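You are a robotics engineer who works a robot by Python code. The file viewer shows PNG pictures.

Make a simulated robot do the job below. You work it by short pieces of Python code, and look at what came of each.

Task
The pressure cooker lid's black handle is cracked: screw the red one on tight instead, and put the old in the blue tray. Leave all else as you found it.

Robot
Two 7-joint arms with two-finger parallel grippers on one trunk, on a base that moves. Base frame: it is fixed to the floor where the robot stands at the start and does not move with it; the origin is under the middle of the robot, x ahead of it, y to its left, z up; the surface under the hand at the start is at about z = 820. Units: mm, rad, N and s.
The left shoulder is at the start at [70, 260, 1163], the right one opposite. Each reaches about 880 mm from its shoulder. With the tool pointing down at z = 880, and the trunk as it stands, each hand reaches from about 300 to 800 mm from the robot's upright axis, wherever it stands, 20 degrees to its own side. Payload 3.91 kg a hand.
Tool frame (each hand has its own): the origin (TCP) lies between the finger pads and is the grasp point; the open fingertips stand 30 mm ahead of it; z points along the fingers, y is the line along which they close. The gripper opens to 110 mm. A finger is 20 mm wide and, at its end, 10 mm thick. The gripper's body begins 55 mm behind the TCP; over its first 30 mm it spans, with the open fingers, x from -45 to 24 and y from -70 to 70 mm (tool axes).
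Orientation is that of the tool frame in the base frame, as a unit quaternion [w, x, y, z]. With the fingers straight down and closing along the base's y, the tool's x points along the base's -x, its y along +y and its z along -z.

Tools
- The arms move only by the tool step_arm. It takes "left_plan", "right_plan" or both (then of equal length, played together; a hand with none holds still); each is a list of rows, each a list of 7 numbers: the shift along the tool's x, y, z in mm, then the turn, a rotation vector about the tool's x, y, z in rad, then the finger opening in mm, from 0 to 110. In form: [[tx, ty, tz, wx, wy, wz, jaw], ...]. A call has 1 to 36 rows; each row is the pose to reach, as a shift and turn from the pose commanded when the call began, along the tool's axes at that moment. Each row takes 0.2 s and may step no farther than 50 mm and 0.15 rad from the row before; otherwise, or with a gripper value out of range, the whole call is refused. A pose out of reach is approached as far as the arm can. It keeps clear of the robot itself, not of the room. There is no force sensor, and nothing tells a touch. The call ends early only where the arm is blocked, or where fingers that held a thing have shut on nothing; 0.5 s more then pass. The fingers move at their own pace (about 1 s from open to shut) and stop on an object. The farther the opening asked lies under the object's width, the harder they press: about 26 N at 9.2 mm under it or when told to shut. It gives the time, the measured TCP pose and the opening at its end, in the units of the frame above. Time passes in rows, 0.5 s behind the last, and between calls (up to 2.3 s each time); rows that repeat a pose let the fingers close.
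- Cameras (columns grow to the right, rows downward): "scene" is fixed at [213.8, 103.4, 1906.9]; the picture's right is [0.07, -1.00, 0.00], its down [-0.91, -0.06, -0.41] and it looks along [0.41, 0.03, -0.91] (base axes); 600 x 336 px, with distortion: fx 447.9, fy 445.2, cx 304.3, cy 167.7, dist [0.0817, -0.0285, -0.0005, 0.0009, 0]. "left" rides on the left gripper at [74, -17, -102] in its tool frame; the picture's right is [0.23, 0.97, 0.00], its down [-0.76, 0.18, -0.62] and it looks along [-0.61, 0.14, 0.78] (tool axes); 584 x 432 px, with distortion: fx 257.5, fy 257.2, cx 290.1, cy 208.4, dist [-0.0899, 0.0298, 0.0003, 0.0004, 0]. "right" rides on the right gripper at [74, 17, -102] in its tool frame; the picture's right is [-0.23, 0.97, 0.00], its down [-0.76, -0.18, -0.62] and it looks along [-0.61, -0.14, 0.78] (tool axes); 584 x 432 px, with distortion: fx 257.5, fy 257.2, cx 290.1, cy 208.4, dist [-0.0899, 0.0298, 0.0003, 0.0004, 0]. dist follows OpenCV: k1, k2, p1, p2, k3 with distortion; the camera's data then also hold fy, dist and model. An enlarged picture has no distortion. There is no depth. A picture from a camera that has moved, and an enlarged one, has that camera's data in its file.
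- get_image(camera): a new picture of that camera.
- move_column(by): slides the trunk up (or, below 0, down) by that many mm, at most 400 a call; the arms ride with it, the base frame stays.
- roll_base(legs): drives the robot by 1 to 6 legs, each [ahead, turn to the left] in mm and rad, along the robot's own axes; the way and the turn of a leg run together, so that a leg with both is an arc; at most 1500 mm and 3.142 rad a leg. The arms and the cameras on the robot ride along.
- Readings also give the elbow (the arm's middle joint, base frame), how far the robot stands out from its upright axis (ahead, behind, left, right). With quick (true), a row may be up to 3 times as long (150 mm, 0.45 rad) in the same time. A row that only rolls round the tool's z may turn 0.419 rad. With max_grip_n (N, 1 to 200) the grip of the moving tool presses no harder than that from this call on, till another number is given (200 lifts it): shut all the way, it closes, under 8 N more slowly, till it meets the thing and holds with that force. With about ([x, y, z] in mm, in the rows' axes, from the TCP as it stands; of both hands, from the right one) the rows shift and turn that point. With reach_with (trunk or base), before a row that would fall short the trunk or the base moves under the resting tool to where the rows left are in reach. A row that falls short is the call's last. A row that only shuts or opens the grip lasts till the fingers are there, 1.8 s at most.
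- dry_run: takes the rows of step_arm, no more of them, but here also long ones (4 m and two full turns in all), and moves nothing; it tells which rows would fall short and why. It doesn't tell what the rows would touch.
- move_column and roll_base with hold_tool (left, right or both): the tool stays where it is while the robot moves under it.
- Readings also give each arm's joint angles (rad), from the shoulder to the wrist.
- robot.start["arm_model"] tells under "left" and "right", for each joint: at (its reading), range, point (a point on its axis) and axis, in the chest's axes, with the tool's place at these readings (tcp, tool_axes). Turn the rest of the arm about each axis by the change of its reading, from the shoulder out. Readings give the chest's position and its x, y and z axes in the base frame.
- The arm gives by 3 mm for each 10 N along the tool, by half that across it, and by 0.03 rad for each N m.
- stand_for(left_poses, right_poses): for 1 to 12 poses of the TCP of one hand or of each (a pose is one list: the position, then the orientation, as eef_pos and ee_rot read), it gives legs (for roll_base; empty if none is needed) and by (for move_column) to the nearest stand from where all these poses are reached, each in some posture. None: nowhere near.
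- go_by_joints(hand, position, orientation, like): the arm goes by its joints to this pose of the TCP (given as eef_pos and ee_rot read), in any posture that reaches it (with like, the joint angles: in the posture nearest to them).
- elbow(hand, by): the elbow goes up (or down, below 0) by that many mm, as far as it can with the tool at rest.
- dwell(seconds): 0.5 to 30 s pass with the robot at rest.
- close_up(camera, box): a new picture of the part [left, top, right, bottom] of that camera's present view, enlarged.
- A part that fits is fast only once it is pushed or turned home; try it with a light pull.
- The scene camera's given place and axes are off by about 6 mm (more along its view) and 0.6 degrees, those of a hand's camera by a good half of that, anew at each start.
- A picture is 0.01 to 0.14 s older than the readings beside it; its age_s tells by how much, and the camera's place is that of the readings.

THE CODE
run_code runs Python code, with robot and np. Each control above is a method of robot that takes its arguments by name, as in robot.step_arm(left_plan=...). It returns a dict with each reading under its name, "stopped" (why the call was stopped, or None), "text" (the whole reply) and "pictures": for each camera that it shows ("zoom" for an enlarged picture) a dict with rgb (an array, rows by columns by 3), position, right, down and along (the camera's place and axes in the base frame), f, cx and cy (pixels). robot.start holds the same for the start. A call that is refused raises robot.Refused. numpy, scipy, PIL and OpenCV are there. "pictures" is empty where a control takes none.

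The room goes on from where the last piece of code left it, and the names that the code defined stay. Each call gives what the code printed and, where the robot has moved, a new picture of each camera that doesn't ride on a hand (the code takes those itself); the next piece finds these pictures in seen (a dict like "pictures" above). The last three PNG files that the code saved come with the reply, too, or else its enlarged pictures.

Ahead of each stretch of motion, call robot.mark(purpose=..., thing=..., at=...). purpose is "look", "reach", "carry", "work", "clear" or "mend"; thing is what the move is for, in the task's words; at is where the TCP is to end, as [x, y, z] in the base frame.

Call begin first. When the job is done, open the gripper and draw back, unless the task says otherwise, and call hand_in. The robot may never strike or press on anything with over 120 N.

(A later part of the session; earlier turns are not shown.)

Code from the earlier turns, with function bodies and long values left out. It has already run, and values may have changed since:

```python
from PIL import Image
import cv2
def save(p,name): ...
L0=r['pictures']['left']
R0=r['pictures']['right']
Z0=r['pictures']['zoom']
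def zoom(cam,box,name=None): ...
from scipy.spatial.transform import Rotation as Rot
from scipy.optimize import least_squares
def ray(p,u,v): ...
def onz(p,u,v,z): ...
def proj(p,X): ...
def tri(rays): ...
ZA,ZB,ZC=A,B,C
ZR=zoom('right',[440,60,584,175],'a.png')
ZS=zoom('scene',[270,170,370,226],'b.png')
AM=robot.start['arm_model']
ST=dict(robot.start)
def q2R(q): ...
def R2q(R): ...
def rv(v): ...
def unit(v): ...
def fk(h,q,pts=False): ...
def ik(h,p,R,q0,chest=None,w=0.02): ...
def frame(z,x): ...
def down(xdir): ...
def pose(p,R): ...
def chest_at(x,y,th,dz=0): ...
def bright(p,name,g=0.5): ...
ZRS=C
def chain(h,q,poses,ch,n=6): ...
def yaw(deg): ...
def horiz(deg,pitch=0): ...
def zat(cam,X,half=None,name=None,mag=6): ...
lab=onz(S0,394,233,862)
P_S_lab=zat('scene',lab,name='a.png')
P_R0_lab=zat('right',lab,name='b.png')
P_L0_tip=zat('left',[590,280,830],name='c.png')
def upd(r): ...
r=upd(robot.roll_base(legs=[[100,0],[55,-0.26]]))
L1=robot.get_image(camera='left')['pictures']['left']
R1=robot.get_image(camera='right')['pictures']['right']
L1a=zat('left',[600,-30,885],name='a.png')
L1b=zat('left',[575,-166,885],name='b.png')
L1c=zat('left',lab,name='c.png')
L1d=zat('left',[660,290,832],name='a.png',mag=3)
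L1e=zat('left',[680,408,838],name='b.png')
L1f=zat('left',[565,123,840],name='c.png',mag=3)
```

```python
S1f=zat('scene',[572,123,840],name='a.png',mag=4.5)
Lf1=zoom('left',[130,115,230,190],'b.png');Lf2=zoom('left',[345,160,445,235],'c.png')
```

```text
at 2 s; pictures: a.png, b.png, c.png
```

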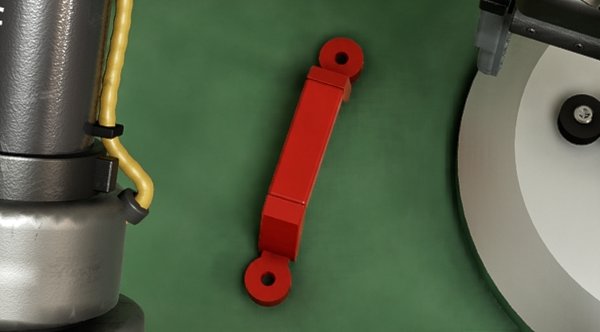

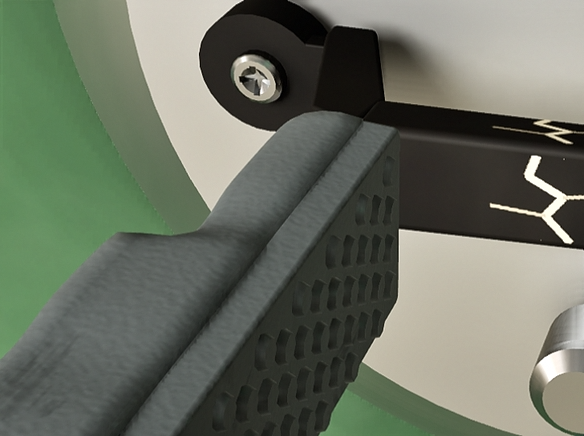

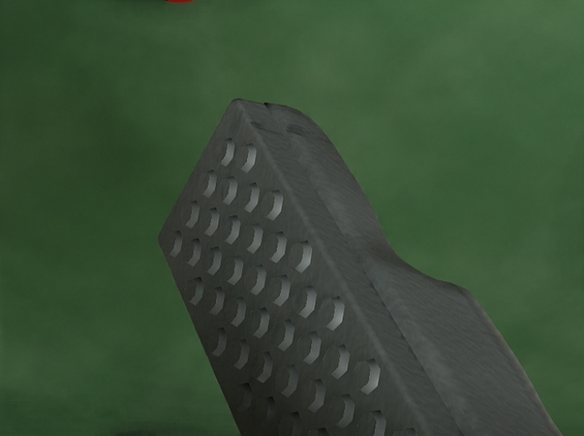

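```python
MOUNT={}
for h,p in (('left',L0),('right',R0)):
    Rt=q2R(robot.start[h+'_ee_rot']);Rc=np.c_[p['right'],p['down'],p['along']]
    print(h,Rt.T@(p['position']-robot.start[h+'_eef_pos']),(Rt.T@Rc).T.round(4).tolist())
for h,p in (('left',L1),('right',R1)):
    Rt=q2R(ST[h+'_ee_rot']);Rc=np.c_[p['right'],p['down'],p['along']]
    print(h,Rt.T@(p['position']-ST[h+'_eef_pos']),(Rt.T@Rc).T.round(4).tolist())
def orth(M): u,s,vt=np.linalg.svd(M);return u@vt
MOUNT['left']=(np.array([74.2,-16.7,-102.0]),orth(np.array([[.2283,.9736,0],[-.7613,.1785,-.6233],[-.6068,.1424,.782]]).T))
MOUNT['right']=(np.array([74.2,16.7,-102.0]),orth(np.array([[-.2283,.9736,0],[-.7613,-.1785,-.6233],[-.6068,-.1424,.782]]).T))
OBS=[]
def ob(cam,p,**kw):
    for n,(u,v) in kw.items(): OBS.append((cam,p,n,u,v))
ob('scene',Z0,sL=(142,159),sR=(460,227),wt=(324,45),ck=(320,153))
ob('left',ZC,sL=(466,273),sR=(103,174))
ob('right',ZR,wt=(280,377),ck=(473,215));ob('right',ZRS,sR=(286,236))
ob('scene',ZS,rF=(276,96));ob('left',ZB,rN=(219,90),hR=(549,410))
ob('scene',ZA,hL=(119,163),hR=(222,194),b1=(292,172),b2=(258,250),b3=(87,111),dh=(436,39))
ob('scene',P_S_lab,l1=(237,118),l2=(382,149),l3=(374,211),l4=(227,178))
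ob('right',P_R0_lab,l1=(483,260),l2=(178,285),l3=(243,130),l4=(565,102))
ob('left',P_L0_tip,dt=(324,136),db=(310,181),dc=(248,371))
ob('left',L1a,sL=(310,207));ob('left',L1b,sR=(297,220));ob('left',L1c,l1=(459,307),l2=(168,268),l4=(467,167))
ob('left',L1d,dt=(353,29),db=(342,64),dc=(294,222),dh=(263,367));ob('left',L1e,hR=(338,192),hL=(480,223),b1=(212,235),b2=(323,114),b3=(488,294))
ob('left',L1f,rN=(354,71),rF=(213,373));ob('scene',S1f,rN=(267,279),rF=(341,58));ob('left',Lf1,ck=(563,197))
def camR(p): return orth(np.c_[p['right'],p['down'],p['along']])
CAL={c:np.zeros(6) for c in('scene','left','right')};SHOT={};LM={}
def key(cam,p): return (cam,)+tuple(np.round(p['position'],1))+tuple(np.round(p['along'],3))
def cor(p,cam=None,shot=True):
    cam=cam or p['cam'];R=camR(p);c=CAL[cam];s=SHOT.get(key(cam,p),np.zeros(6)) if shot else np.zeros(6)
    R2=rv(s[3:])@R@rv(c[3:]);q=dict(p);q.update(position=p['position']+R@c[:3]+s[:3],right=R2[:,0],down=R2[:,1],along=R2[:,2]);return q
def intool(p,cam=None):
    cam=cam or p['cam'];t,R=MOUNT[cam];c=CAL[cam];R2=R@rv(c[3:]);q=dict(p);q.update(position=t+R@c[:3],right=R2[:,0],down=R2[:,1],along=R2[:,2]);return q
EXTRA=[]
def ba(verbose=True):
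    names=sorted({o[2] for o in OBS});names=[n for n in names if len({key(o[0],o[1]) for o in OBS if o[2]==n})>1]
    O=[o for o in OBS if o[2] in names]
    shots=sorted({key(o[0],o[1]) for o in O if o[0]!='scene'});cams=['scene','left','right']
    X0=np.array([tri([ray(o[1],o[3],o[4]) for o in O if o[2]==n])[0] for n in names])
    ci=np.array([cams.index(o[0]) for o in O]);si=np.array([shots.index(key(o[0],o[1])) if o[0]!='scene' else len(shots) for o in O]);ni=np.array([names.index(o[2]) for o in O])
    Rs=np.array([camR(o[1]) for o in O]);Ps=np.array([o[1]['position'] for o in O]);F=np.array([o[1]['f'] for o in O])
    D=np.array([R.T@ray(o[1],o[3],o[4])[1] for o,R in zip(O,Rs)]);D=D[:,:2]/D[:,2:]
    pri=np.array([[4,4,8,.007,.007,.007],[2,2,3,.004,.004,.004],[2,2,3,.004,.004,.004]]);ps=np.array([.6,.6,.6,.002,.002,.002])
    def un(x): return x[:18].reshape(3,6)*pri,x[18:18+6*len(shots)].reshape(-1,6)*ps,x[18+6*len(shots):].reshape(-1,3)
    def f(x):
        c,s,X=un(x);s=np.r_[s,np.zeros((1,6))]
        R2=rv(s[:,3:])[si]@Rs@rv(c[:,3:])[ci];P=Ps+np.einsum('nij,nj->ni',Rs,c[ci,:3])+s[si,:3]
        Y=np.einsum('nji,nj->ni',R2,X[ni]-P);e=(Y[:,:2]/Y[:,2:]-D)*F[:,None]/1.5
        for k,n in enumerate(cams): CAL[n]=c[k]
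        ex=[np.ravel(g(dict(zip(names,X)))) for g in EXTRA]
        return np.concatenate([e.ravel(),x[:18+6*len(shots)]]+ex)
    s=least_squares(f,np.r_[np.zeros(18+6*len(shots)),X0.ravel()],loss='soft_l1',f_scale=2.5)
    c,sh,X=un(s.x);sd=np.sqrt(np.diag(np.linalg.inv(s.jac.T@s.jac)));sc,ss,sX=un(sd)
    for k,n in enumerate(cams): CAL[n]=c[k]
    SHOT.update(zip(shots,sh));LM.update(zip(names,X))
    e=np.linalg.norm(s.fun[:2*len(O)].reshape(-1,2),axis=1)*1.5
    print('rms px',np.sqrt(np.mean(e**2)).round(2),[(o[0],o[2],round(v,1)) for o,v in zip(O,e) if v>3.5])
    if verbose:
        for k,n in enumerate(cams): print(n,c[k,:3],c[k,3:]*1000,'+-',sc[k,:3].round(1))
        for n,x,d in zip(names,X,sX):
            if verbose is True or n in verbose: print(n,x.round(1),d.round(1))
ba()
for y,p in ((-55,Lf1),(55,Lf2)):
    for u,v in ([(399,126),(398,297)] if y<0 else [(236,95),(157,240)]):
        o,d=ray(intool(p,'left'),u,v);print(o+d*(y-o[1])/d[1],o+d*(30-o[2])/d[2])
```

```text
left [  74.2  -16.7 -102. ] [[0.2283, 0.9736, -0.0001], [-0.7613, 0.1785, -0.6233], [-0.6068, 0.1424, 0.782]]
right [  74.444   18.351 -103.251] [[-0.2253, 0.9743, 0.0001], [-0.7614, -0.176, -0.6238], [-0.6077, -0.1407, 0.7816]]
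left [  73.14   -16.991 -101.581] [[0.2256, 0.9743, 0.004], [-0.7607, 0.1787, -0.6239], [-0.6085, 0.1377, 0.7815]]
right [  75.428   17.053 -102.702] [[-0.2273, 0.9739, 0.001], [-0.7614, -0.1771, -0.6237], [-0.6073, -0.1426, 0.7816]]
rms px 1.67 [('scene', 'ck', np.float64(10.5))]
scene [-2.951  2.002 -7.475] [ 1.567 -1.866 -1.394] +- [3.7 3.6 5. ]
left [-1.538  1.882 -2.24 ] [ 1.445  0.494 -1.455] +- [1.9 1.7 2.4]
right [ 0.675 -1.649  3.363] [ 2.564 -1.616  0.693] +- [1.8 1.8 2.6]
b1 [686.1 361.4 835.4] [3.6 4.1 4.3]
b2 [647.9 371.  834.9] [3.4 4.2 4.2]
b3 [710.7 459.1 833.8] [3.9 4.8 4.5]
ck [583.7 -93.6 931.5] [2.4 1.9 3.1]
db [576.  280.1 828.9] [3.1 3.6 4. ]
dc [660.3 293.3 832.5] [3.6 3.8 4.2]
dh [748.  301.8 853.9] [3.9 3.8 4.3]
dt [560.1 278.6 826.1] [3.  3.5 4. ]
hL [685.7 440.2 833.5] [3.7 4.6 4.4]
hR [673.6 391.6 833.8] [3.6 4.3 4.2]
l1 [537.5 -59.6 869.3] [2.4 2.  3.6]
l2 [ 528.2 -118.7  869.4] [2.3 1.9 3.5]
l3 [ 502.5 -114.5  869.1] [2.3 1.9 3.6]
l4 [512.  -55.3 868.8] [2.3 2.  3.6]
rF [641.3 107.5 832.9] [3.2 2.7 4.7]
rN [504.9 140.8 834. ] [2.5 2.7 3.7]
sL [595.5 -27.8 888.8] [2.7 2.1 3.5]
sR [ 573.2 -166.2  890.7] [2.4 1.8 3.4]
wt [ 651.5 -106.6  899.7] [2.9 2.  3.5]
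[  9.026 -55.     28.416] [  8.257 -55.437  30.   ]
[-10.505 -55.     28.59 ] [-11.394 -55.389  30.   ]
[10.842 55.    24.671] [ 8.254 58.009 30.   ]
[-8.603 55.    24.632] [-12.016  58.032  30.   ]
at 2 s; pictures: none, as the robot has not moved
```

```python
Rf1=zoom('right',[145,165,245,240],'a.png');Rf2=zoom('right',[355,120,455,195],'b.png')
for h,p,s in (('left',L0,robot.start),('right',R0,robot.start),('left',L1,ST),('right',R1,ST)):
    a,b=fk(h,np.array(s[h+'_joint angles']) if s is ST else np.array(AM[h]['at']));C=np.array(s['chest axes']).T;a=C@a+s['chest position'];b=C@b
    print(h,b.T@(p['position']-a),Rot.from_matrix(b.T@camR(p)@MOUNT[h][1].T).as_rotvec()*1000,'reading-fk',s[h+'_eef_pos']-a,Rot.from_matrix(q2R(s[h+'_ee_rot'])@b.T).as_rotvec()*1000)
```

```text
left [  73.783  -17.725 -102.665] [-0.149  0.011 -0.1  ] reading-fk [ 0.416 -1.008  0.667] [ 0.1 -0.   0.1]
right [  74.278   16.796 -102.275] [ 0.563  0.556 -1.516] reading-fk [ 0.011 -1.705 -1.061] [-0.3  1.2 -1.6]
left [  74.209  -16.894 -103.167] [0.317 0.604 3.754] reading-fk [-1.146  0.691  1.476] [ 3.881  1.34  -0.93 ]
right [  75.356   18.193 -104.212] [ 1.323 -0.443 -2.066] reading-fk [0.407 1.117 1.525] [-0.313 -0.035  1.033]
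at 2 s; pictures: a.png, b.png
```

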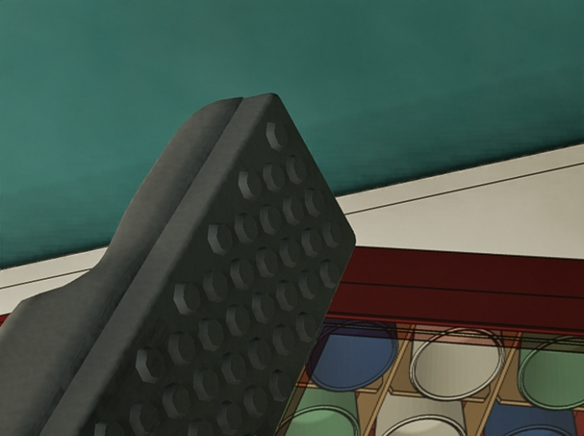

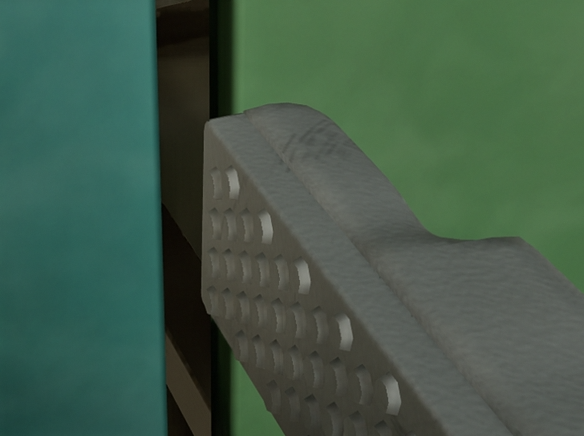

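```python
MOUNT['left']=(np.array([74.,-17.3,-102.4]),MOUNT['left'][1]);MOUNT['right']=(np.array([74.,17.3,-102.4]),MOUNT['right'][1])
FING=[('left',Lf1,(10,-55),(399,126)),('left',Lf1,(-10,-55),(398,297)),('left',Lf2,(10,55),(236,95)),('left',Lf2,(-10,55),(157,240)),
      ('right',Rf1,(10,-55),(276,91)),('right',Rf1,(-10,-55),(357,243)),('right',Rf2,(10,55),(204,121)),('right',Rf2,(-10,55),(202,300))]
def fing(X): return np.array([(proj(intool(p,h),[a[0],a[1],30])-uv)/4 for h,p,a,uv in FING])
EXTRA[:]=[fing,lambda X:[(X['sL'][2]-X['sR'][2])/.3,(X['rF'][2]-X['rN'][2])/.3,(X['hL'][2]-X['hR'][2])/.3]]
OBS[:]=[o for o in OBS if o[2]!='ck']
ba();print(fing(None)*4)
def ee(h): return np.array(ST[h+'_eef_pos'],float),q2R(ST[h+'_ee_rot'])
def campose(h):
    p=robot.get_image(camera=h)['pictures'][h];R=camR(p)@MOUNT[h][1].T;return p['position']-R@MOUNT[h][0],R
def fkw(h):
    a,b=fk(h,np.array(ST[h+'_joint angles']));C=orth(np.array(ST['chest axes']).T);return C@a+ST['chest position'],C@b
def best(h):
    L=[ee(h),campose(h),fkw(h)];return np.mean([l[0] for l in L],0),orth(sum(l[1] for l in L))
CMD={h:best(h) for h in('left','right')};JAW={'left':110.,'right':110.}
def path(h,wps,vmax=42,wmax=0.135,n=None,blend=True,start=None):
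    # wps: (p,R,jaw); returns world poses along a corner-rounded, eased path
    p0,R0=start or CMD[h];W=[(np.array(p0,float),R0,JAW[h])]+[(np.array(p,float),R,j) for p,R,j in wps]
    P=[];
    for (a,Ra,ja),(b,Rb,jb) in zip(W[:-1],W[1:]):
        w=Rot.from_matrix(Rb@Ra.T).as_rotvec();L=max(np.linalg.norm(b-a)/vmax,np.linalg.norm(w)/wmax,0.05);m=max(int(np.ceil(L*20)),1)
        P+=[(a+(b-a)*s,rv(w*s)@Ra,ja+(jb-ja)*s) for s in np.arange(m)/m]
    P.append(W[-1]);N=len(P)-1
    if n is None: n=max(int(np.ceil(N/20+(1 if N>10 else 0))),1)
    st=np.ones(n)
    if n>2: st[0]=st[-1]=0.5
    out=[]
    for s in np.cumsum(st)/st.sum():
        i=int(round(s*N));k=min(14,i,N-i) if blend else 0;S=P[i-k:i+k+1]
        out.append((np.mean([x[0] for x in S],0),orth(sum(x[1] for x in S)),P[i][2]))
    return out
def rows(h,poses):
    p0,R0=CMD[h];out=[];prev=np.zeros(3)
    for p,R,j in poses:
        w=Rot.from_matrix(R0.T@R).as_rotvec();a=np.linalg.norm(w)
        if a>1e-6: w=min([w*(a+2*np.pi*k)/a for k in(-2,-1,0,1)],key=lambda v:np.linalg.norm(v-prev))
        prev=w;out.append([float(x) for x in np.r_[R0.T@(p-p0),w,j]])
    return out
def report(h):
    p,R=best(h);print(h,p.round(1),'err',(p-CMD[h][0]).round(1),(Rot.from_matrix(R@CMD[h][1].T).as_rotvec()*1000).round(1),'w',ST[h+'_width'],'q',ST[h+'_joint angles'])
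def run(left=None,right=None,dry=False,quiet=False,**kw):
    PL={h:P for h,P in(('left',left),('right',right)) if P}
    n=max(len(P) for P in PL.values());PL={h:P+[P[-1]]*(n-len(P)) for h,P in PL.items()}
    args={h+'_plan':rows(h,P) for h,P in PL.items()}
    if dry: print(n,robot.dry_run(**args)['text']);return
    r=upd(robot.step_arm(**args,**kw))
    extra=[l for l in r['text'].split('\n') if not any(l.startswith(k) for k in('time','left_','right_','trunk','robot x','stands','chest'))]
    for h,P in PL.items(): CMD[h]=P[-1][:2];JAW[h]=P[-1][2]
    if r['stopped'] or extra: print('!!',r['stopped'],extra)
    for h in PL:
        if not quiet or r['stopped']: report(h)
    if r['stopped']: raise RuntimeError('stopped')
    return r
dax=unit(LM['dc']-LM['db']);print('driver axis',dax,np.degrees(np.arctan2(dax[1],dax[0])))
dang=np.degrees(np.arctan2(dax[1],dax[0]))
g=LM['dc']+dax*22
P=path('left',[([600,150,1040],yaw(-95),85),([g[0],g[1],950],yaw(dang),60)])
run(left=P,dry=True)
```

```text
rms px 0.6 []
scene [-1.67   0.367 -5.915] [-0.811 -2.942 -1.113] +- [3.5 3.5 3.6]
left [-1.622 -0.694  1.197] [ 1.011  0.197 -1.9  ] +- [0.6 0.5 0.5]
right [ 0.295 -4.58   8.805] [ 1.726  0.397 -0.982] +- [0.6 0.6 0.5]
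b1 [687.2 362.2 830.1] [2.2 2.4 2.7]
b2 [648.9 371.9 829.5] [2.1 2.4 2.6]
b3 [711.9 460.3 828.4] [2.5 2.8 2.9]
db [576.7 280.3 823.9] [1.9 2.  2.6]
dc [661.  293.6 827.7] [2.5 2.3 2.8]
dh [749.1 302.3 848.8] [2.5 2.1 2.9]
dt [560.7 278.8 821.2] [1.8 2.  2.5]
hL [686.8 441.2 828.2] [2.3 2.7 2.7]
hR [674.8 392.6 828.3] [2.2 2.4 2.6]
l1 [538.1 -59.9 864. ] [1.  0.9 2. ]
l2 [ 528.8 -119.2  864.1] [1.  0.9 1.8]
l3 [ 503.2 -115.3  864.2] [1.  1.  1.9]
l4 [512.6 -55.7 863.3] [1.  0.8 2. ]
rF [641.6 107.3 829. ] [1.7 1.3 2.2]
rN [505.4 140.8 829. ] [1.2 1.3 2.2]
sL [595.4 -27.9 885.7] [1.2 0.9 1.6]
sR [ 573.8 -166.7  885.8] [1.  0.9 1.5]
wt [ 651.9 -107.1  895.1] [1.4 1.  1.9]
[[ 0.764 -2.717]
 [ 0.17   5.03 ]
 [ 0.089 -2.287]
 [-1.405  0.081]
 [-0.867 -0.143]
 [ 3.821  1.377]
 [-0.916 -4.959]
 [-1.621  2.814]]
driver axis [0.987 0.155 0.043] 8.931025209106389
28 every row is in reach
at 2 s; pictures: scene
```

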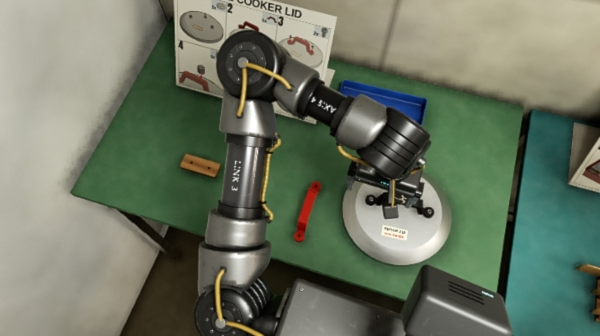

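```python
robot.mark(purpose='reach',thing='screwdriver',at=[float(g[0]),float(g[1]),852])
run(left=P)
def pic(cam,name=None):
    p=robot.get_image(camera=cam)['pictures'][cam];p['cam']=cam
    if name: save(p,name)
    return p
L2=pic('left','a.png');L2a=zat('left',(LM['dc']+LM['dt'])/2,name='b.png',mag=4);L2b=zat('left',(LM['hL']+LM['hR'])/2,name='c.png',mag=4)
```

```text
!! None ["left joints allow a turn about the tool's z of: [2.793, -3.142]"]
left [682.  299.2 950. ] err [-0.8  2.3  0. ] [ 1.8 -2.2 -0.7] w 60.7 q [2.157, 1.066, -2.204, 2.056, -1.349, 0.187, -0.232]
at 9 s; pictures: scene, a.png, b.png, c.png
```

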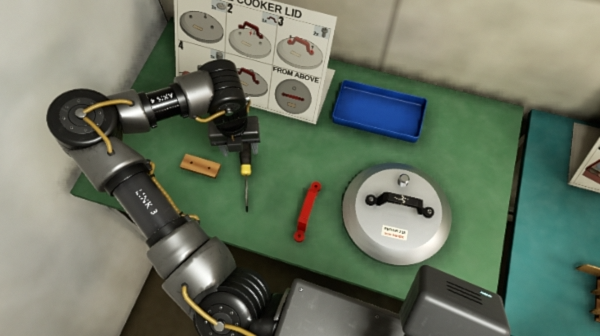

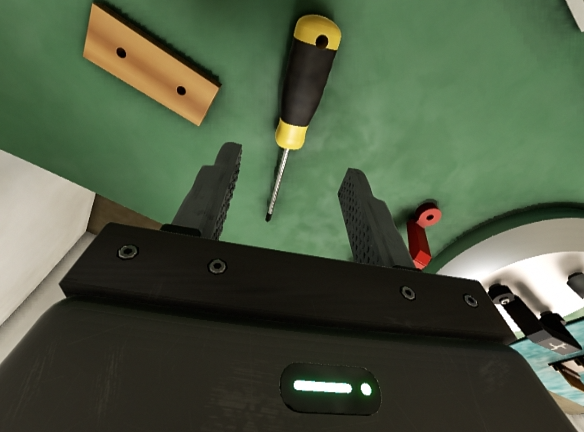

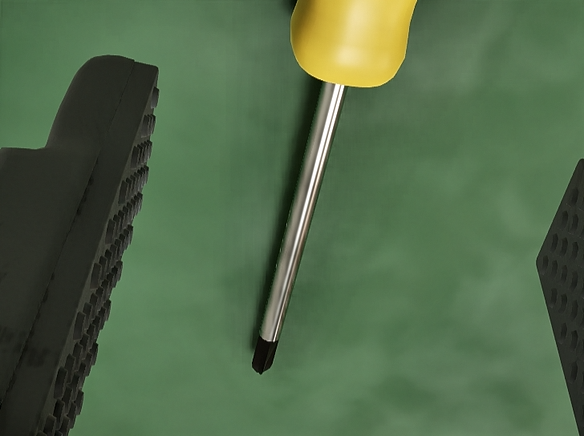

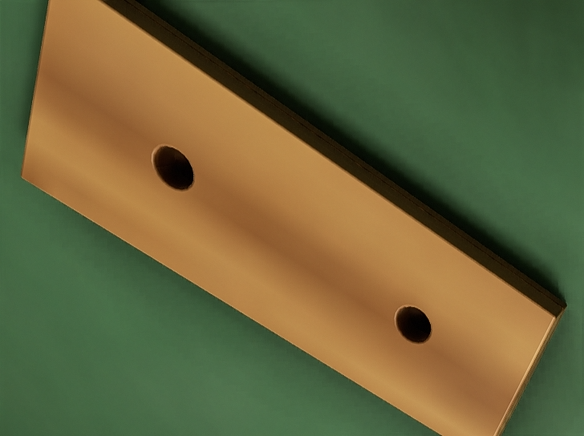

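```python
L2c=zoom('left',[205,5,410,157],'a.png');L2c['cam']='left';L2d=zat('left',LM['rF'],name='b.png');S2=zat('scene',LM['db']+[30,0,0],name='c.png')
```

```text
at 9 s; pictures: a.png, b.png, c.png
```

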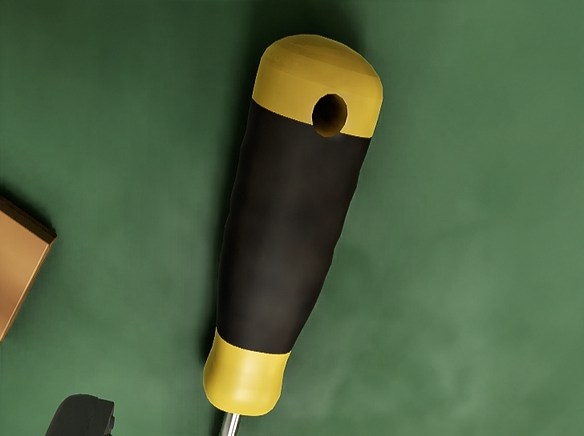

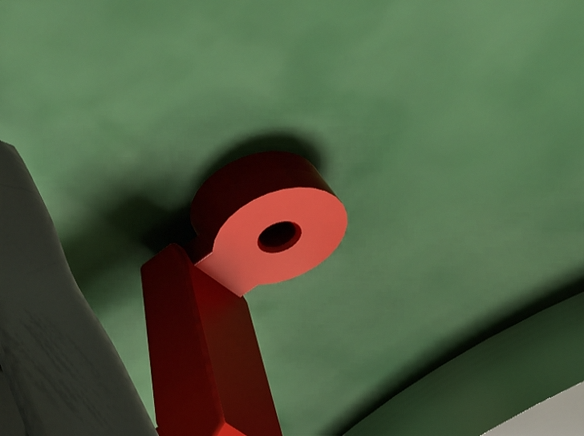

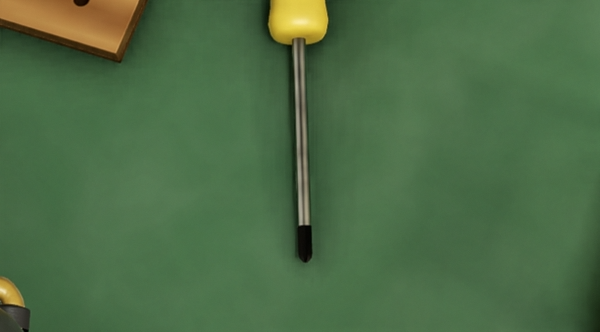

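```python
ob('left',L2a,dt=(260,374),db=(268,344));ob('left',L2b,hL=(173,167),hR=(413,324),b1=(557,317));ob('left',L2c,dh=(330,115));ob('left',L2d,rF=(279,236));ob('scene',S2,dt=(305,263),db=(304,227),dc=(299,41))
ba()
c=cor(L2c)
ax=unit(LM['dc']-LM['dt']);print(ax,np.degrees(np.arctan2(ax[1],ax[0])))
def line_dist(o,d,p,a):
    n=unit(np.cross(d,a));s=np.linalg.solve(np.c_[d,-a,n],p-o);return s[1],s[2]
for (a,b) in [((258,66),(382,92)),((252,99),(374,137)),((238,165),(355,198)),((227,220),(339,240)),((221,265),(324,285)),((216,328),(292,351)),((210,350),(285,372)),((204,378),(281,395))]:
    print(np.round(line_dist(*ray(c,*a),LM['dt'],ax),1),np.round(line_dist(*ray(c,*b),LM['dt'],ax),1))
print('butt',line_dist(*ray(c,327,37),LM['dt'],ax))
o,d=ray(cor(L2b),567,305);print('block base',line_dist(o,d,LM['b1'],np.array([0,0,1.])))
o,d=ray(cor(L1e),183,216);print('block base',line_dist(o,d,LM['b1'],np.array([0,0,1.])))
print('hole dia',np.linalg.norm(onz(cor(L2b),399,309,LM['hR'][2])-onz(cor(L2b),427,340,LM['hR'][2])))
print('red hole dia',np.linalg.norm(onz(cor(L2d),258,242,LM['rF'][2])-onz(cor(L2d),301,230,LM['rF'][2])))
```

```text
rms px 0.85 []
scene [-2.008  0.616 -4.308] [-2.091 -3.45  -4.036] +- [3.4 3.5 1.9]
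left [-2.114 -0.289  1.081] [ 3.932  3.61  -2.173] +- [0.4 0.4 0.5]
right [ 0.119 -4.404  8.779] [ 2.961  1.592 -1.589] +- [0.6 0.6 0.5]
b1 [684.4 362.9 830.8] [0.8 0.8 1.2]
b2 [645.5 371.6 831.4] [0.9 1.2 1.5]
b3 [707.9 459.7 830.4] [1.1 1.4 1.6]
db [572.7 279.5 827.5] [0.7 0.7 1.1]
dc [657.5 292.9 830. ] [1.1 1.  1.6]
dh [745.5 302.7 850.3] [0.7 0.8 1.3]
dt [557.5 277.7 824.1] [0.7 0.7 1.1]
hL [682.8 440.4 830.5] [0.9 1.  1.3]
hR [671.1 392.  830.5] [0.8 0.9 1.2]
l1 [537.2 -59.2 864. ] [0.7 0.6 1.7]
l2 [ 528.  -118.4  864. ] [0.7 0.7 1.5]
l3 [ 502.3 -114.6  864.1] [0.7 0.8 1.7]
l4 [511.6 -55.  863.4] [0.7 0.6 1.7]
rF [639.5 108.2 829.7] [0.7 0.7 1.1]
rN [503.7 141.3 829.8] [0.7 0.7 1.1]
sL [594.4 -27.1 885.3] [0.8 0.6 1.3]
sR [ 573.2 -165.8  885.3] [0.8 0.7 1.3]
wt [ 651.2 -106.1  894.6] [1.1 0.8 1.7]
[0.987 0.149 0.058] 8.60310276255668
[194.6  15.8] [197.2 -16.4]
[187.6  15.6] [187.6 -17.9]
[172.1  15.6] [172.7 -18. ]
[157.8  15.5] [161.3 -17.3]
[145.3  14.5] [148.2 -17. ]
[126.2  11.9] [125.8 -13.6]
[118.6  12.3] [118.4 -13.4]
[108.5  12.2] [110.2 -14.3]
butt (np.float64(204.3365751767387), np.float64(0.6558483151214513))
block base (np.float64(-11.518154674942386), np.float64(-0.19604690991629903))
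block base (np.float64(-11.313852233045916), np.float64(0.06169354399962304))
hole dia 7.750336381648959
red hole dia 8.274972933010774
at 9 s; pictures: none, as the robot has not moved
```

```python
dang=8.3;dax=unit([np.cos(np.radians(dang)),np.sin(np.radians(dang)),0.062]);DT0=LM['dt'].copy()
g=DT0+dax*116;G0=np.array([g[0],g[1],852.5]);GR0=yaw(dang);print(g)
def lin(h,p,R=None,jaw=None,n=None,start=None,vmax=35):
    p0,R0=start[:2] if start else CMD[h];R=R0 if R is None else R;j0=start[2] if start else JAW[h];jaw=j0 if jaw is None else jaw;p=np.array(p,float)
    w=Rot.from_matrix(R@R0.T).as_rotvec()
    n=n or max(1,int(np.ceil(1.3*max(np.linalg.norm(p-p0)/vmax,np.linalg.norm(w)/0.135))))
    t=np.arange(1,n+1)/n;s=0.5*t+0.5*(3*t**2-2*t**3)
    return [(p0+(p-p0)*a,rv(w*a)@R0,jaw) for a in s]
robot.mark(purpose='reach',thing='screwdriver',at=G0.tolist())
run(left=lin('left',G0,GR0,60,n=5))
L3=pic('left','a.png');L3a=zoom('left',[195,60,390,204],'b.png');L3a['cam']='left'
```

```text
[672.113 294.438 831.309]
!! None ["left joints allow a turn about the tool's z of: [2.793, -3.142]"]
left [671.6 295.6 852.2] err [-0.5  1.2 -0.3] [3.2 2.6 0.2] w 60.7 q [1.881, 1.065, -2.203, 2.035, -1.189, -0.021, -0.246]
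at 10 s; pictures: scene, a.png, b.png
```

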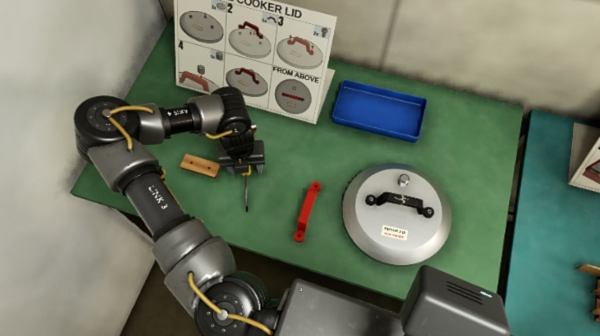

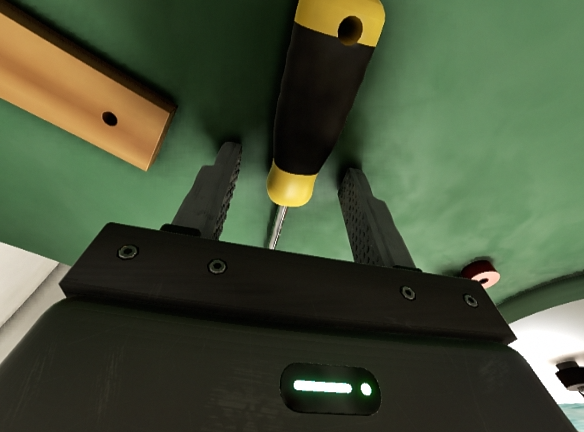

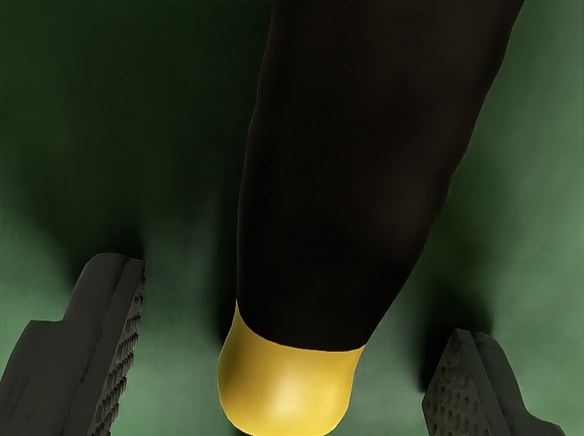

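```python
def grip(h,jaw,**kw): return run(**{h:[CMD[h]+(float(jaw),)]},**kw)
grip('left',0)
L4=pic('left','a.png')
HP=np.array([612,-5,1085.]);HR=horiz(-70)@rv([0,np.arctan(0.062),0]).T
dl=GR0.T@dax;print('axis in tool',dl,'world',HR@dl)
if abs((HR@dl)[2])<0.9995: HR=horiz(-70)@rv([0,np.arctan(0.062),0]);print(HR@dl)
gl=GR0.T@(g-G0);HC=HP+HR@gl;print(gl,HC)
PLf=path('left',[(G0+[0,0,70],GR0,0),(HP,HR,0)])
PRt=path('right',[([560,-330,1200],yaw(-170),70),(HC+[0,0,54+85],yaw(-160),60)],n=len(PLf))
for (p,R,j),(p2,R2,j2) in zip(PLf,PRt): print(p.round(0),'tip',(p+R@(gl-116*dl)).round(0),'right',p2.round(0))
run(left=PLf,right=PRt,dry=True)
```

```text
!! None ["left joints allow a turn about the tool's z of: [2.793, -3.142]"]
left [671.9 294.9 852. ] err [-0.2  0.4 -0.5] [ 0.4  2.6 -0.2] w 26.7 q [1.881, 1.066, -2.201, 2.035, -1.187, -0.021, -0.248]
axis in tool [ 0.998  0.    -0.062] world [-0. -0.  1.]
[ 0.     0.    21.191] [ 619.234  -24.874 1083.689]
[672. 294. 871.] tip [558. 278. 843.] right [ 543. -495. 1116.]
[672. 293. 908.] tip [557. 277. 879.] right [ 546. -467. 1130.]
[669. 281. 930.] tip [556. 269. 895.] right [ 549. -441. 1143.]
[665. 261. 941.] tip [555. 255. 896.] right [ 551. -415. 1156.]
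[661. 241. 951.] tip [555. 240. 897.] right [ 554. -388. 1171.]
[658. 222. 962.] tip [557. 224. 898.] right [ 557. -362. 1184.]
[654. 202. 973.] tip [559. 208. 900.] right [ 560. -333. 1196.]
[650. 182. 983.] tip [563. 190. 902.] right [ 565. -305. 1202.]
[646. 162. 994.] tip [568. 172. 905.] right [ 570. -277. 1204.]
[ 642.  143. 1005.] tip [573. 152. 908.] right [ 576. -246. 1206.]
[ 638.  123. 1016.] tip [579. 132. 912.] right [ 582. -217. 1208.]
[ 634.  103. 1026.] tip [585. 110. 918.] right [ 588. -187. 1211.]
[ 630.   83. 1037.] tip [591.  87. 924.] right [ 593. -158. 1213.]
[ 626.   64. 1048.] tip [598.  64. 932.] right [ 599. -127. 1215.]
[ 622.   44. 1058.] tip [604.  39. 941.] right [ 605.  -99. 1217.]
[ 618.   24. 1069.] tip [611.  14. 951.] right [ 610.  -70. 1219.]
[ 614.    4. 1080.] tip [617. -12. 962.] right [ 616.  -39. 1222.]
[ 612.   -5. 1085.] tip [619. -25. 968.] right [ 619.  -25. 1223.]
18 left hand would fall short: row 9, 10, 11, 12, 13, 14, 15, 16, 17, 18 (row 9: joint 3, 4 at its end (1 is at the shoulder); short by 20.0 mm and 0.105 rad; the last pose is in reach with the trunk moved by 50.0 mm; with reach_with the robot looks for a place from which the rows are in reach)
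right hand would fall short: row 17, 18 (row 17: the arm would meet the robot's body; short by 21.0 mm and 0.017 rad; the last pose is in reach with the trunk moved by 100.0 mm; with reach_with the robot looks for a place from which the rows are in reach)
at 11 s; pictures: scene, a.png
```

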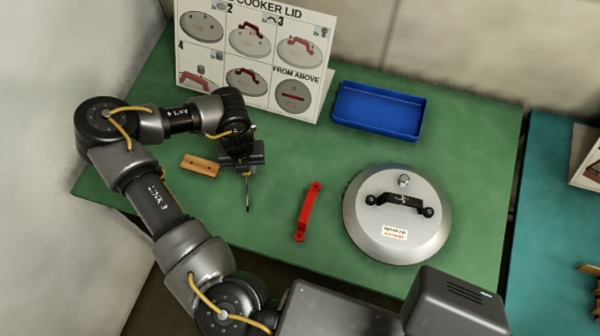

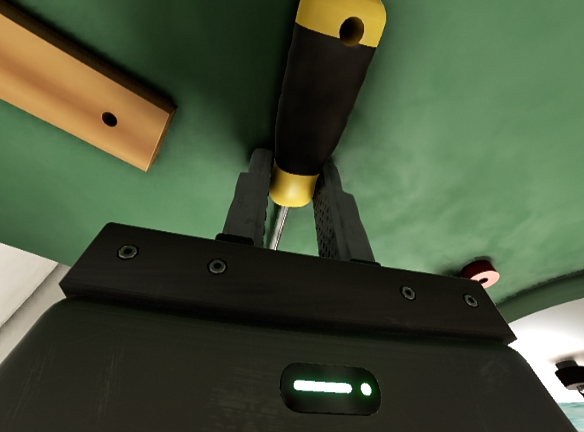

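```python
def dry(**PL):
    n=max(len(P) for P in PL.values());PL={h:P+[P[-1]]*(n-len(P)) for h,P in PL.items()}
    return robot.dry_run(**{h+'_plan':rows(h,P) for h,P in PL.items()})['text'].replace('; with reach_with the robot looks for a place from which the rows are in reach','')
def handover(HC,head,pitch,side):
    H0=horiz(head,pitch);HR=H0@rv([0,np.arctan(0.062),0]).T;HC=np.array(HC,float);HP=HC-HR@gl;up=HR@dl
    RR=frame(-up,H0[:,1]*side);return HP,HR,HC+up*54,RR,up
for HC in ([620,30,1070],[630,60,1050]):
  for head,pitch in ((-90,0),(-90,25),(-75,25),(-75,40),(-100,35)):
    for side in (1,-1):
        HP,HR,RP_,RR,up=handover(HC,head,pitch,side)
        PLf=path('left',[(G0+[0,0,70],GR0,0),(HP,HR,0)])
        PRt=path('right',[(RP_+up*85,RR,60)]);PRt+=lin('right',RP_,start=PRt[-1])
        print(HC,head,pitch,side,RR[:,0].round(2),len(PRt),dry(left=PLf,right=PRt))
```

```text
[620, 30, 1070] -90 0 1 [-1. -0. -0.] 19 right hand would fall short: row 13, 14, 15, 16, 17, 18, 19 (row 13: the arm would meet the robot's body; short by 19.0 mm and 0.017 rad; no clear posture reaches the last pose from here; it does with the base 200.0 mm ahead and 0.0 to the left and the trunk moved by -300.0; it does with the tool turned by [0.262, 0.0, 0.0] rad about the base axes)
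[620, 30, 1070] -90 0 -1 [1. 0. 0.] 27 right hand would fall short: row 4, 5, 6, 7, 8, 9, 10, 11, 12, 13, 14, 15, 16, 17, 18, 19, 20, 21, 22, 23, 24, 25, 26, 27 (row 4: joint 5, 7 at its end (1 is at the shoulder); short by 11.0 mm and 0.052 rad; no clear posture reaches the last pose from here; it does with the base 200.0 mm ahead and 0.0 to the left and the trunk moved by -150.0; it does with the tool turned by [0.262, 0.0, 0.0] rad about the base axes)
[620, 30, 1070] -90 25 1 [-1. -0. -0.] 17 every row is in reach
[620, 30, 1070] -90 25 -1 [1. 0. 0.] 27 right hand would fall short: row 5, 6, 7, 8, 9, 10, 11, 12, 13, 14, 15, 16, 17, 18, 19, 20, 21, 22, 23, 24, 25, 26, 27 (row 5: joint 5, 7 at its end (1 is at the shoulder); short by 17.0 mm and 0.105 rad; another posture of the arm reaches the last pose)
[620, 30, 1070] -75 25 1 [-0.97 -0.26  0.  ] 17 left hand would fall short: row 11, 12, 13 (row 11: joint 3, 4 at its end (1 is at the shoulder); short by 4.0 mm and 0.035 rad; another posture of the arm reaches the last pose)
[620, 30, 1070] -75 25 -1 [ 0.97  0.26 -0.  ] 25 left hand would fall short: row 11, 12, 13, 14 (row 11: joint 3, 4 at its end (1 is at the shoulder); short by 4.0 mm and 0.035 rad; another posture of the arm reaches the last pose)
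right hand would fall short: row 5, 6, 7, 8, 9, 10, 11, 12, 13, 14, 15, 16, 17, 18, 19, 20, 21, 22, 23, 24, 25 (row 5: joint 5, 7 at its end (1 is at the shoulder); short by 21.0 mm and 0.105 rad; another posture of the arm reaches the last pose)
[620, 30, 1070] -75 40 1 [-0.97 -0.26  0.  ] 17 every row is in reach
[620, 30, 1070] -75 40 -1 [ 0.97  0.26 -0.  ] 25 right hand would fall short: row 6, 7, 8, 9, 10, 11, 12, 13, 14, 15, 16, 17, 18, 19, 20, 21, 22, 23, 24, 25 (row 6: joint 5, 7 at its end (1 is at the shoulder); short by 26.0 mm and 0.14 rad; another posture of the arm reaches the last pose)
[620, 30, 1070] -100 35 1 [-0.98  0.17 -0.  ] 17 right hand would fall short: row 8, 9, 10, 11, 12, 13, 14, 15, 16, 17, 18 (row 8: joint 5, 7 at its end (1 is at the shoulder); short by 21.0 mm and 0.017 rad; another posture of the arm reaches the last pose)
[620, 30, 1070] -100 35 -1 [ 0.98 -0.17  0.  ] 28 right hand would fall short: row 5, 6, 7, 8, 9, 10, 11, 12, 13, 14, 15, 16, 17, 18, 19, 20, 21, 22, 23, 24, 25, 26, 27, 28 (row 5: joint 5, 7 at its end (1 is at the shoulder); short by 8.0 mm and 0.052 rad; another posture of the arm reaches the last pose)
[630, 60, 1050] -90 0 1 [-1. -0. -0.] 19 right hand would fall short: row 13, 14, 15, 16, 17, 18, 19 (row 13: the arm would meet the robot's body; short by 40.0 mm and 0.017 rad; no clear posture reaches the last pose from here; it does with the tool turned by [0.262, 0.0, 0.0] rad about the base axes)
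[630, 60, 1050] -90 0 -1 [1. 0. 0.] 27 right hand would fall short: row 4, 5, 6, 7, 8, 9, 10, 11, 12, 13, 14, 15, 16, 17, 18, 19, 20, 21, 22, 23, 24, 25, 26, 27 (row 4: joint 5, 7 at its end (1 is at the shoulder); short by 13.0 mm and 0.052 rad; no clear posture reaches the last pose from here; it does with the tool turned by [0.262, 0.0, 0.0] rad about the base axes)
[630, 60, 1050] -90 25 1 [-1. -0. -0.] 18 every row is in reach
[630, 60, 1050] -90 25 -1 [1. 0. 0.] 27 right hand would fall short: row 5, 6, 7, 8, 9, 10, 11, 12, 13, 14, 15, 16, 17, 18, 19, 20, 21, 22, 23, 24, 25, 26, 27 (row 5: joint 5, 7 at its end (1 is at the shoulder); short by 21.0 mm and 0.105 rad; another posture of the arm reaches the last pose)
[630, 60, 1050] -75 25 1 [-0.97 -0.26  0.  ] 18 every row is in reach
[630, 60, 1050] -75 25 -1 [ 0.97  0.26 -0.  ] 25 right hand would fall short: row 5, 6, 7, 8, 9, 10, 11, 12, 13, 14, 15, 16, 17, 18, 19, 20, 21, 22, 23, 24, 25 (row 5: joint 5, 7 at its end (1 is at the shoulder); short by 25.0 mm and 0.122 rad; another posture of the arm reaches the last pose)
[630, 60, 1050] -75 40 1 [-0.97 -0.26  0.  ] 17 every row is in reach
[630, 60, 1050] -75 40 -1 [ 0.97  0.26 -0.  ] 25 right hand would fall short: row 5, 6, 7, 8, 9, 10, 11, 12, 13, 14, 15, 16, 17, 18, 19, 20, 21, 22, 23, 24, 25 (row 5: joint 5, 7 at its end (1 is at the shoulder); short by 7.0 mm and 0.035 rad; another posture of the arm reaches the last pose)
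[630, 60, 1050] -100 35 1 [-0.98  0.17 -0.  ] 17 right hand would fall short: row 8, 9, 10, 11, 12, 13, 14, 15, 16, 17, 18 (row 8: joint 5, 7 at its end (1 is at the shoulder); short by 43.0 mm and 0.052 rad; another posture of the arm reaches the last pose)
[630, 60, 1050] -100 35 -1 [ 0.98 -0.17  0.  ] 28 right hand would fall short: row 5, 6, 7, 8, 9, 10, 11, 12, 13, 14, 15, 16, 17, 18, 19, 20, 21, 22, 23, 24, 25, 26, 27, 28 (row 5: joint 5, 7 at its end (1 is at the shoulder); short by 11.0 mm and 0.07 rad; another posture of the arm reaches the last pose)
at 11 s; pictures: scene
```

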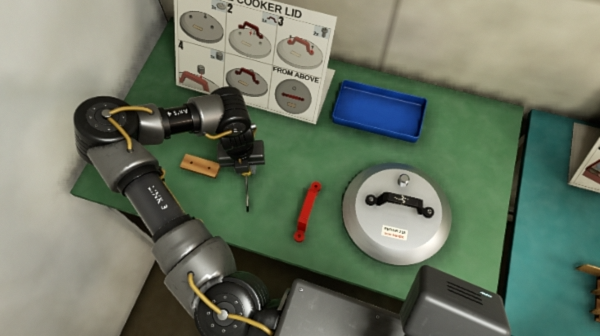

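```python
HO=([625,35,1035],-82,30,1)
HP,HR,RP_,RR,up=handover(*HO)
PLf=path('left',[(G0+[0,0,85],GR0,0),(HP,HR,0)],n=16)
PRt=path('right',[(RP_+up*85,RR,60)],n=16)
print(dry(left=PLf,right=PRt+lin('right',RP_,start=PRt[-1])))
print([int((p+R@(gl-116*dl))[2]) for p,R,j in PLf],RP_)
for s in('sL','sR'):
    P=path('right',[(LM[s]+[0,0,200],yaw(-160),60)]);P+=lin('right',LM[s]+[0,0,168],start=P[-1])
    P+=[(P[-1][0],yaw(-160+a),60) for a in np.arange(22,331,22)]
    print(s,len(P),dry(right=P))
    print(ik('right',LM[s]+[0,0,168],yaw(-160),np.array(ST['right_joint angles'])))
```

```text
every row is in reach
[844, 887, 909, 910, 911, 912, 912, 913, 914, 915, 917, 919, 922, 926, 931, 934] [ 628.758    8.263 1081.765]
sL 30 every row is in reach
(array([ 2.159, -0.228, -1.789,  1.548, -1.217,  0.579,  2.778]), np.float64(0.0123611521968811), np.float64(4.9739689429353436e-05))
sR 27 every row is in reach
(array([ 2.176,  0.128, -1.849,  1.896, -1.187,  0.506,  2.743]), np.float64(0.012171124933464006), np.float64(5.791940549239361e-05))
at 11 s; pictures: scene
```

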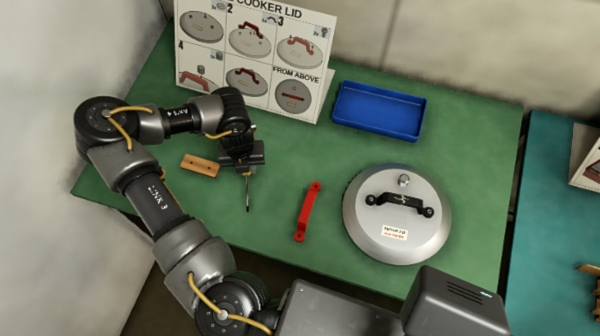

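```python
def run(left=None,right=None,quiet=False,**kw):
    PL={h:P for h,P in(('left',left),('right',right)) if P}
    n=max(len(P) for P in PL.values());PL={h:P+[P[-1]]*(n-len(P)) for h,P in PL.items()}
    r=upd(robot.step_arm(**{h+'_plan':rows(h,P) for h,P in PL.items()},**kw))
    extra=[l for l in r['text'].split('\n') if not any(l.startswith(k) for k in('time','left_','right_','trunk','robot x','stands','chest')) and 'joints allow' not in l]
    for h,P in PL.items(): CMD[h]=P[-1][:2];JAW[h]=P[-1][2]
    if r['stopped'] or extra: print('!!',r['stopped'],extra)
    for h in PL:
        if not quiet or r['stopped']: report(h)
    if r['stopped']: raise RuntimeError('stopped')
    return r
robot.mark(purpose='carry',thing='screwdriver',at=HP.tolist())
run(left=PLf,right=PRt);print(ST['chest position'])
L5=pic('left','a.png');R5=pic('right','b.png');S5=zat('scene',HO[0],name='c.png',mag=3)
```

```text
left [ 621.1   53.3 1046.1] err [-1.4  0.8 -0.6] [-3.1  0.4 -1.5] w 26.7 q [1.897, 1.15, -1.868, 2.414, -0.49, -0.014, -1.454]
right [ 634.4  -30.5 1154.7] err [-0.3  3.3 -0.7] [-3.7  0.6 -0.5] w 59.1 q [2.077, 0.04, -1.593, 1.431, -1.068, 0.728, 2.878]
[154.9, -6.7, 1163.0]
at 15 s; pictures: scene, a.png, b.png, c.png
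```

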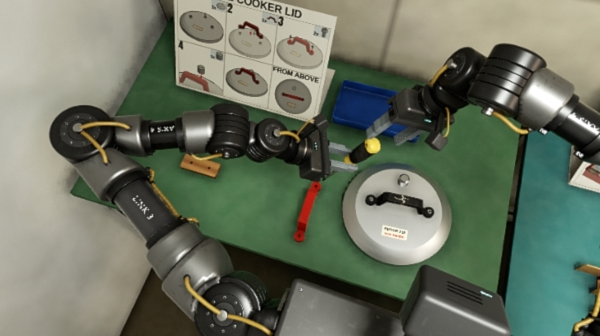

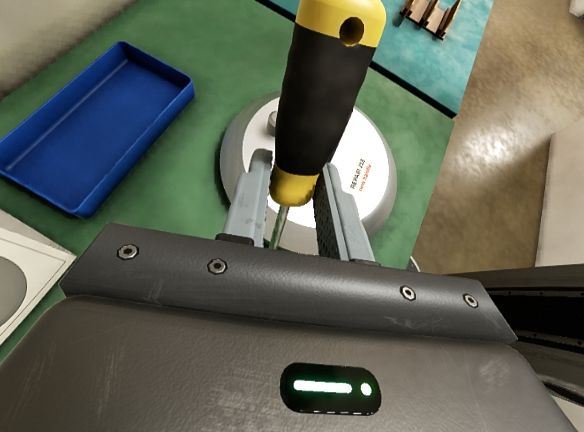

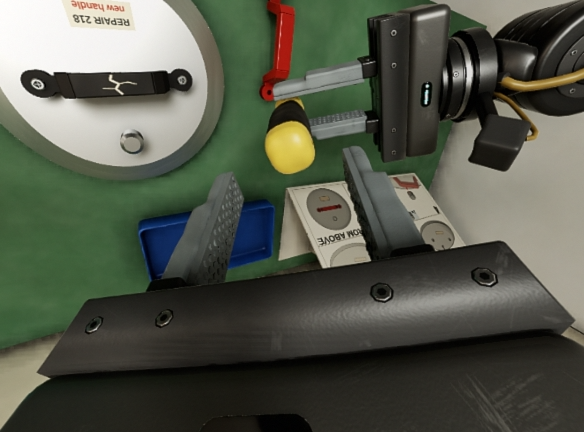

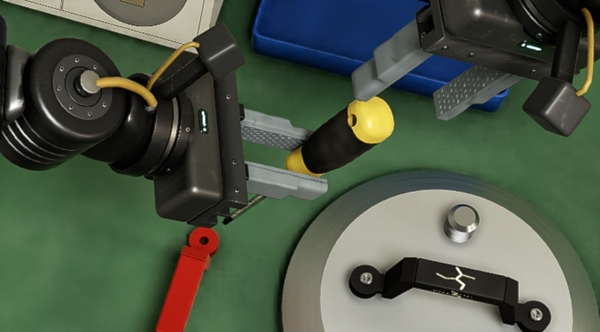

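```python
PROF=[(0,.5),(4,3),(100,3),(101,10),(104,12.8),(109,13.3),(118,12.8),(126,12.8),(146,15.8),(160,16.5),(188,16.7),(196,16),(201,13),(203,8)]
def draw_driver(p,tip,ax,name,prof=PROF):
    im=p['rgb'].copy();a=unit(np.cross(ax,[1,.3,.1]));b=np.cross(ax,a)
    for s,r in prof:
        pts=np.array([proj(p,tip+ax*s+r*(a*np.cos(t)+b*np.sin(t))) for t in np.linspace(0,2*np.pi,30)])
        cv2.polylines(im,[(pts*16).astype(np.int32)],True,(255,0,255),1,cv2.LINE_AA,4)
    Image.fromarray(im).save(name)
pl,Rl=best('left');axw=Rl@dl;tipw=pl+Rl@gl-116*axw
R5a=zat('right',tipw+axw*170,mag=4);draw_driver(cor(R5a),tipw,axw,'a.png')
R5b=zat('right',(LM['sL']+LM['sR'])/2+[-25,0,0],name='b.png',mag=3);R5c=zat('right',LM['sL'],name='c.png')
```

```text
at 15 s; pictures: a.png, b.png, c.png
```

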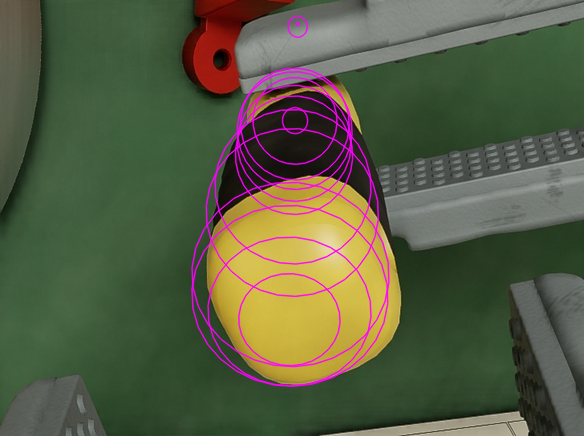

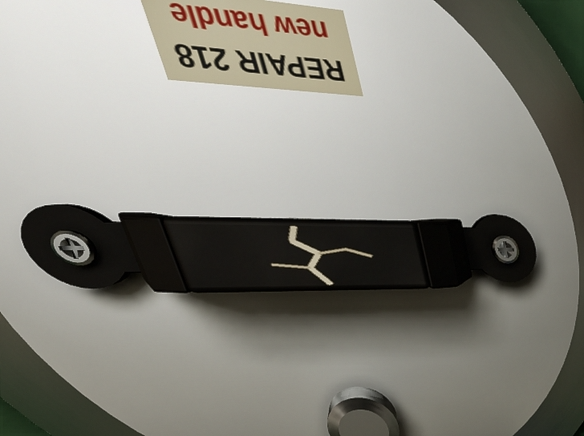

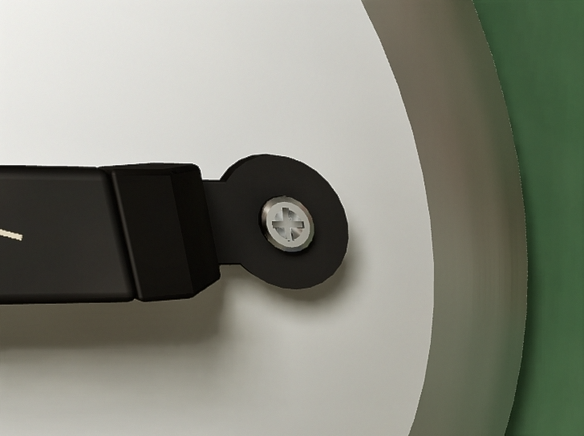

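```python
R5d=zat('right',LM['sR'],name='a.png');L5a=zat('left',lab,name='b.png')
ob('right',R5a,rF=(222,59));ob('right',R5b,sR=(71,247),l1=(363,96),l2=(168,79));ob('right',R5c,sL=(289,224))
ba(['sL','sR','rF'])
def topview(p,C,half=9,px=24):
    # rectified view from above: up = +x, left = +y
    n=int(2*half*px);src=[];dst=[]
    for a,b in((1,1),(1,-1),(-1,-1),(-1,1)):
        src.append(proj(p,C+[a*half,b*half,0]));dst.append([(1-b)/2*n-.5,(1-a)/2*n-.5])
    return cv2.warpPerspective(p['rgb'],cv2.getPerspectiveTransform(np.float32(src),np.float32(dst)),(n,n),flags=cv2.INTER_CUBIC)
ims=[topview(cor(R5c),LM['sL']),topview(cor(R5d),LM['sR'])]
Image.fromarray(np.hstack(ims)).save('c.png')
```

```text
rms px 0.85 []
scene [-2.207  0.683 -4.343] [-2.217 -3.418 -2.965] +- [3.4 3.4 1.9]
left [-2.102 -0.218  1.076] [ 4.474  3.493 -1.266] +- [0.4 0.4 0.5]
right [ 0.372 -4.266  8.696] [ 3.607  0.115 -4.11 ] +- [0.5 0.5 0.5]
rF [639.3 108.4 829.8] [0.6 0.6 1. ]
sL [594.3 -26.9 884.8] [0.6 0.5 1.1]
sR [ 572.9 -165.7  884.9] [0.6 0.6 1.1]
at 15 s; pictures: a.png, b.png, c.png
```

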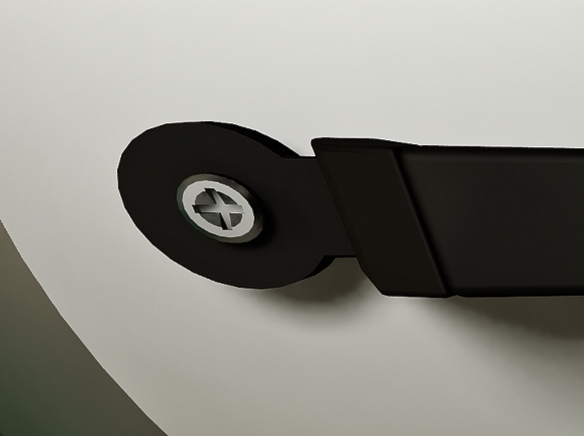

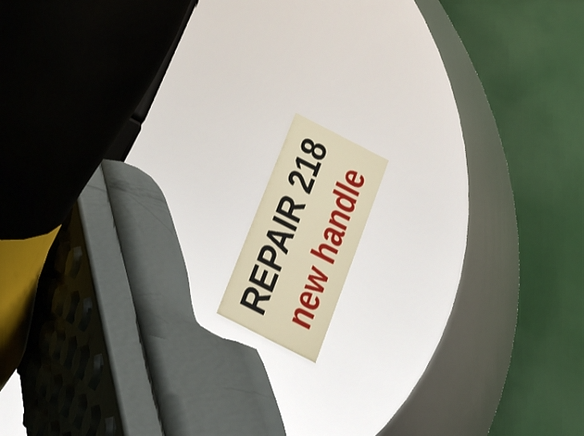

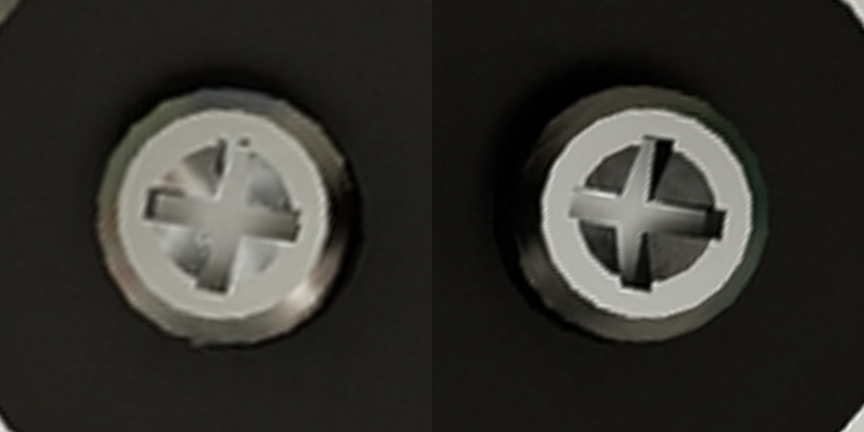

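```python
ob('left',L5a,l1=(217,313),l2=(296,113),l3=(389,160),l4=(316,363));ob('right',R5d,sR=(218,208))
robot.mark(purpose='reach',thing='screwdriver',at=RP_.tolist())
run(right=lin('right',RP_+RR[:,0]*0.8,RR,50,n=5))
pl,Rl=best('left');pr,Rr=best('right');axw=Rl@dl;tipw=pl+Rl@gl-116*axw
print('tip in right',Rr.T@(tipw-pr),'mid',Rr.T@(tipw+axw*170-pr))
R6=pic('right','a.png');L6=pic('left','b.png');R6a=zoom('right',[170,110,410,290]);R6a['cam']='right';draw_driver(intool(R6a),np.array([0,0,170.]),np.array([0,0,-1.]),'c.png')
```

```text
right [ 628.3    8.9 1081.5] err [ 0.3  0.7 -0.3] [-4.1  0.5 -1.4] w 50.5 q [1.937, -0.026, -1.593, 1.492, -1.021, 0.543, 2.934]
tip in right [  1.065   0.491 170.232] mid [0.828 0.281 0.232]
at 17 s; pictures: scene, a.png, b.png, c.png
```

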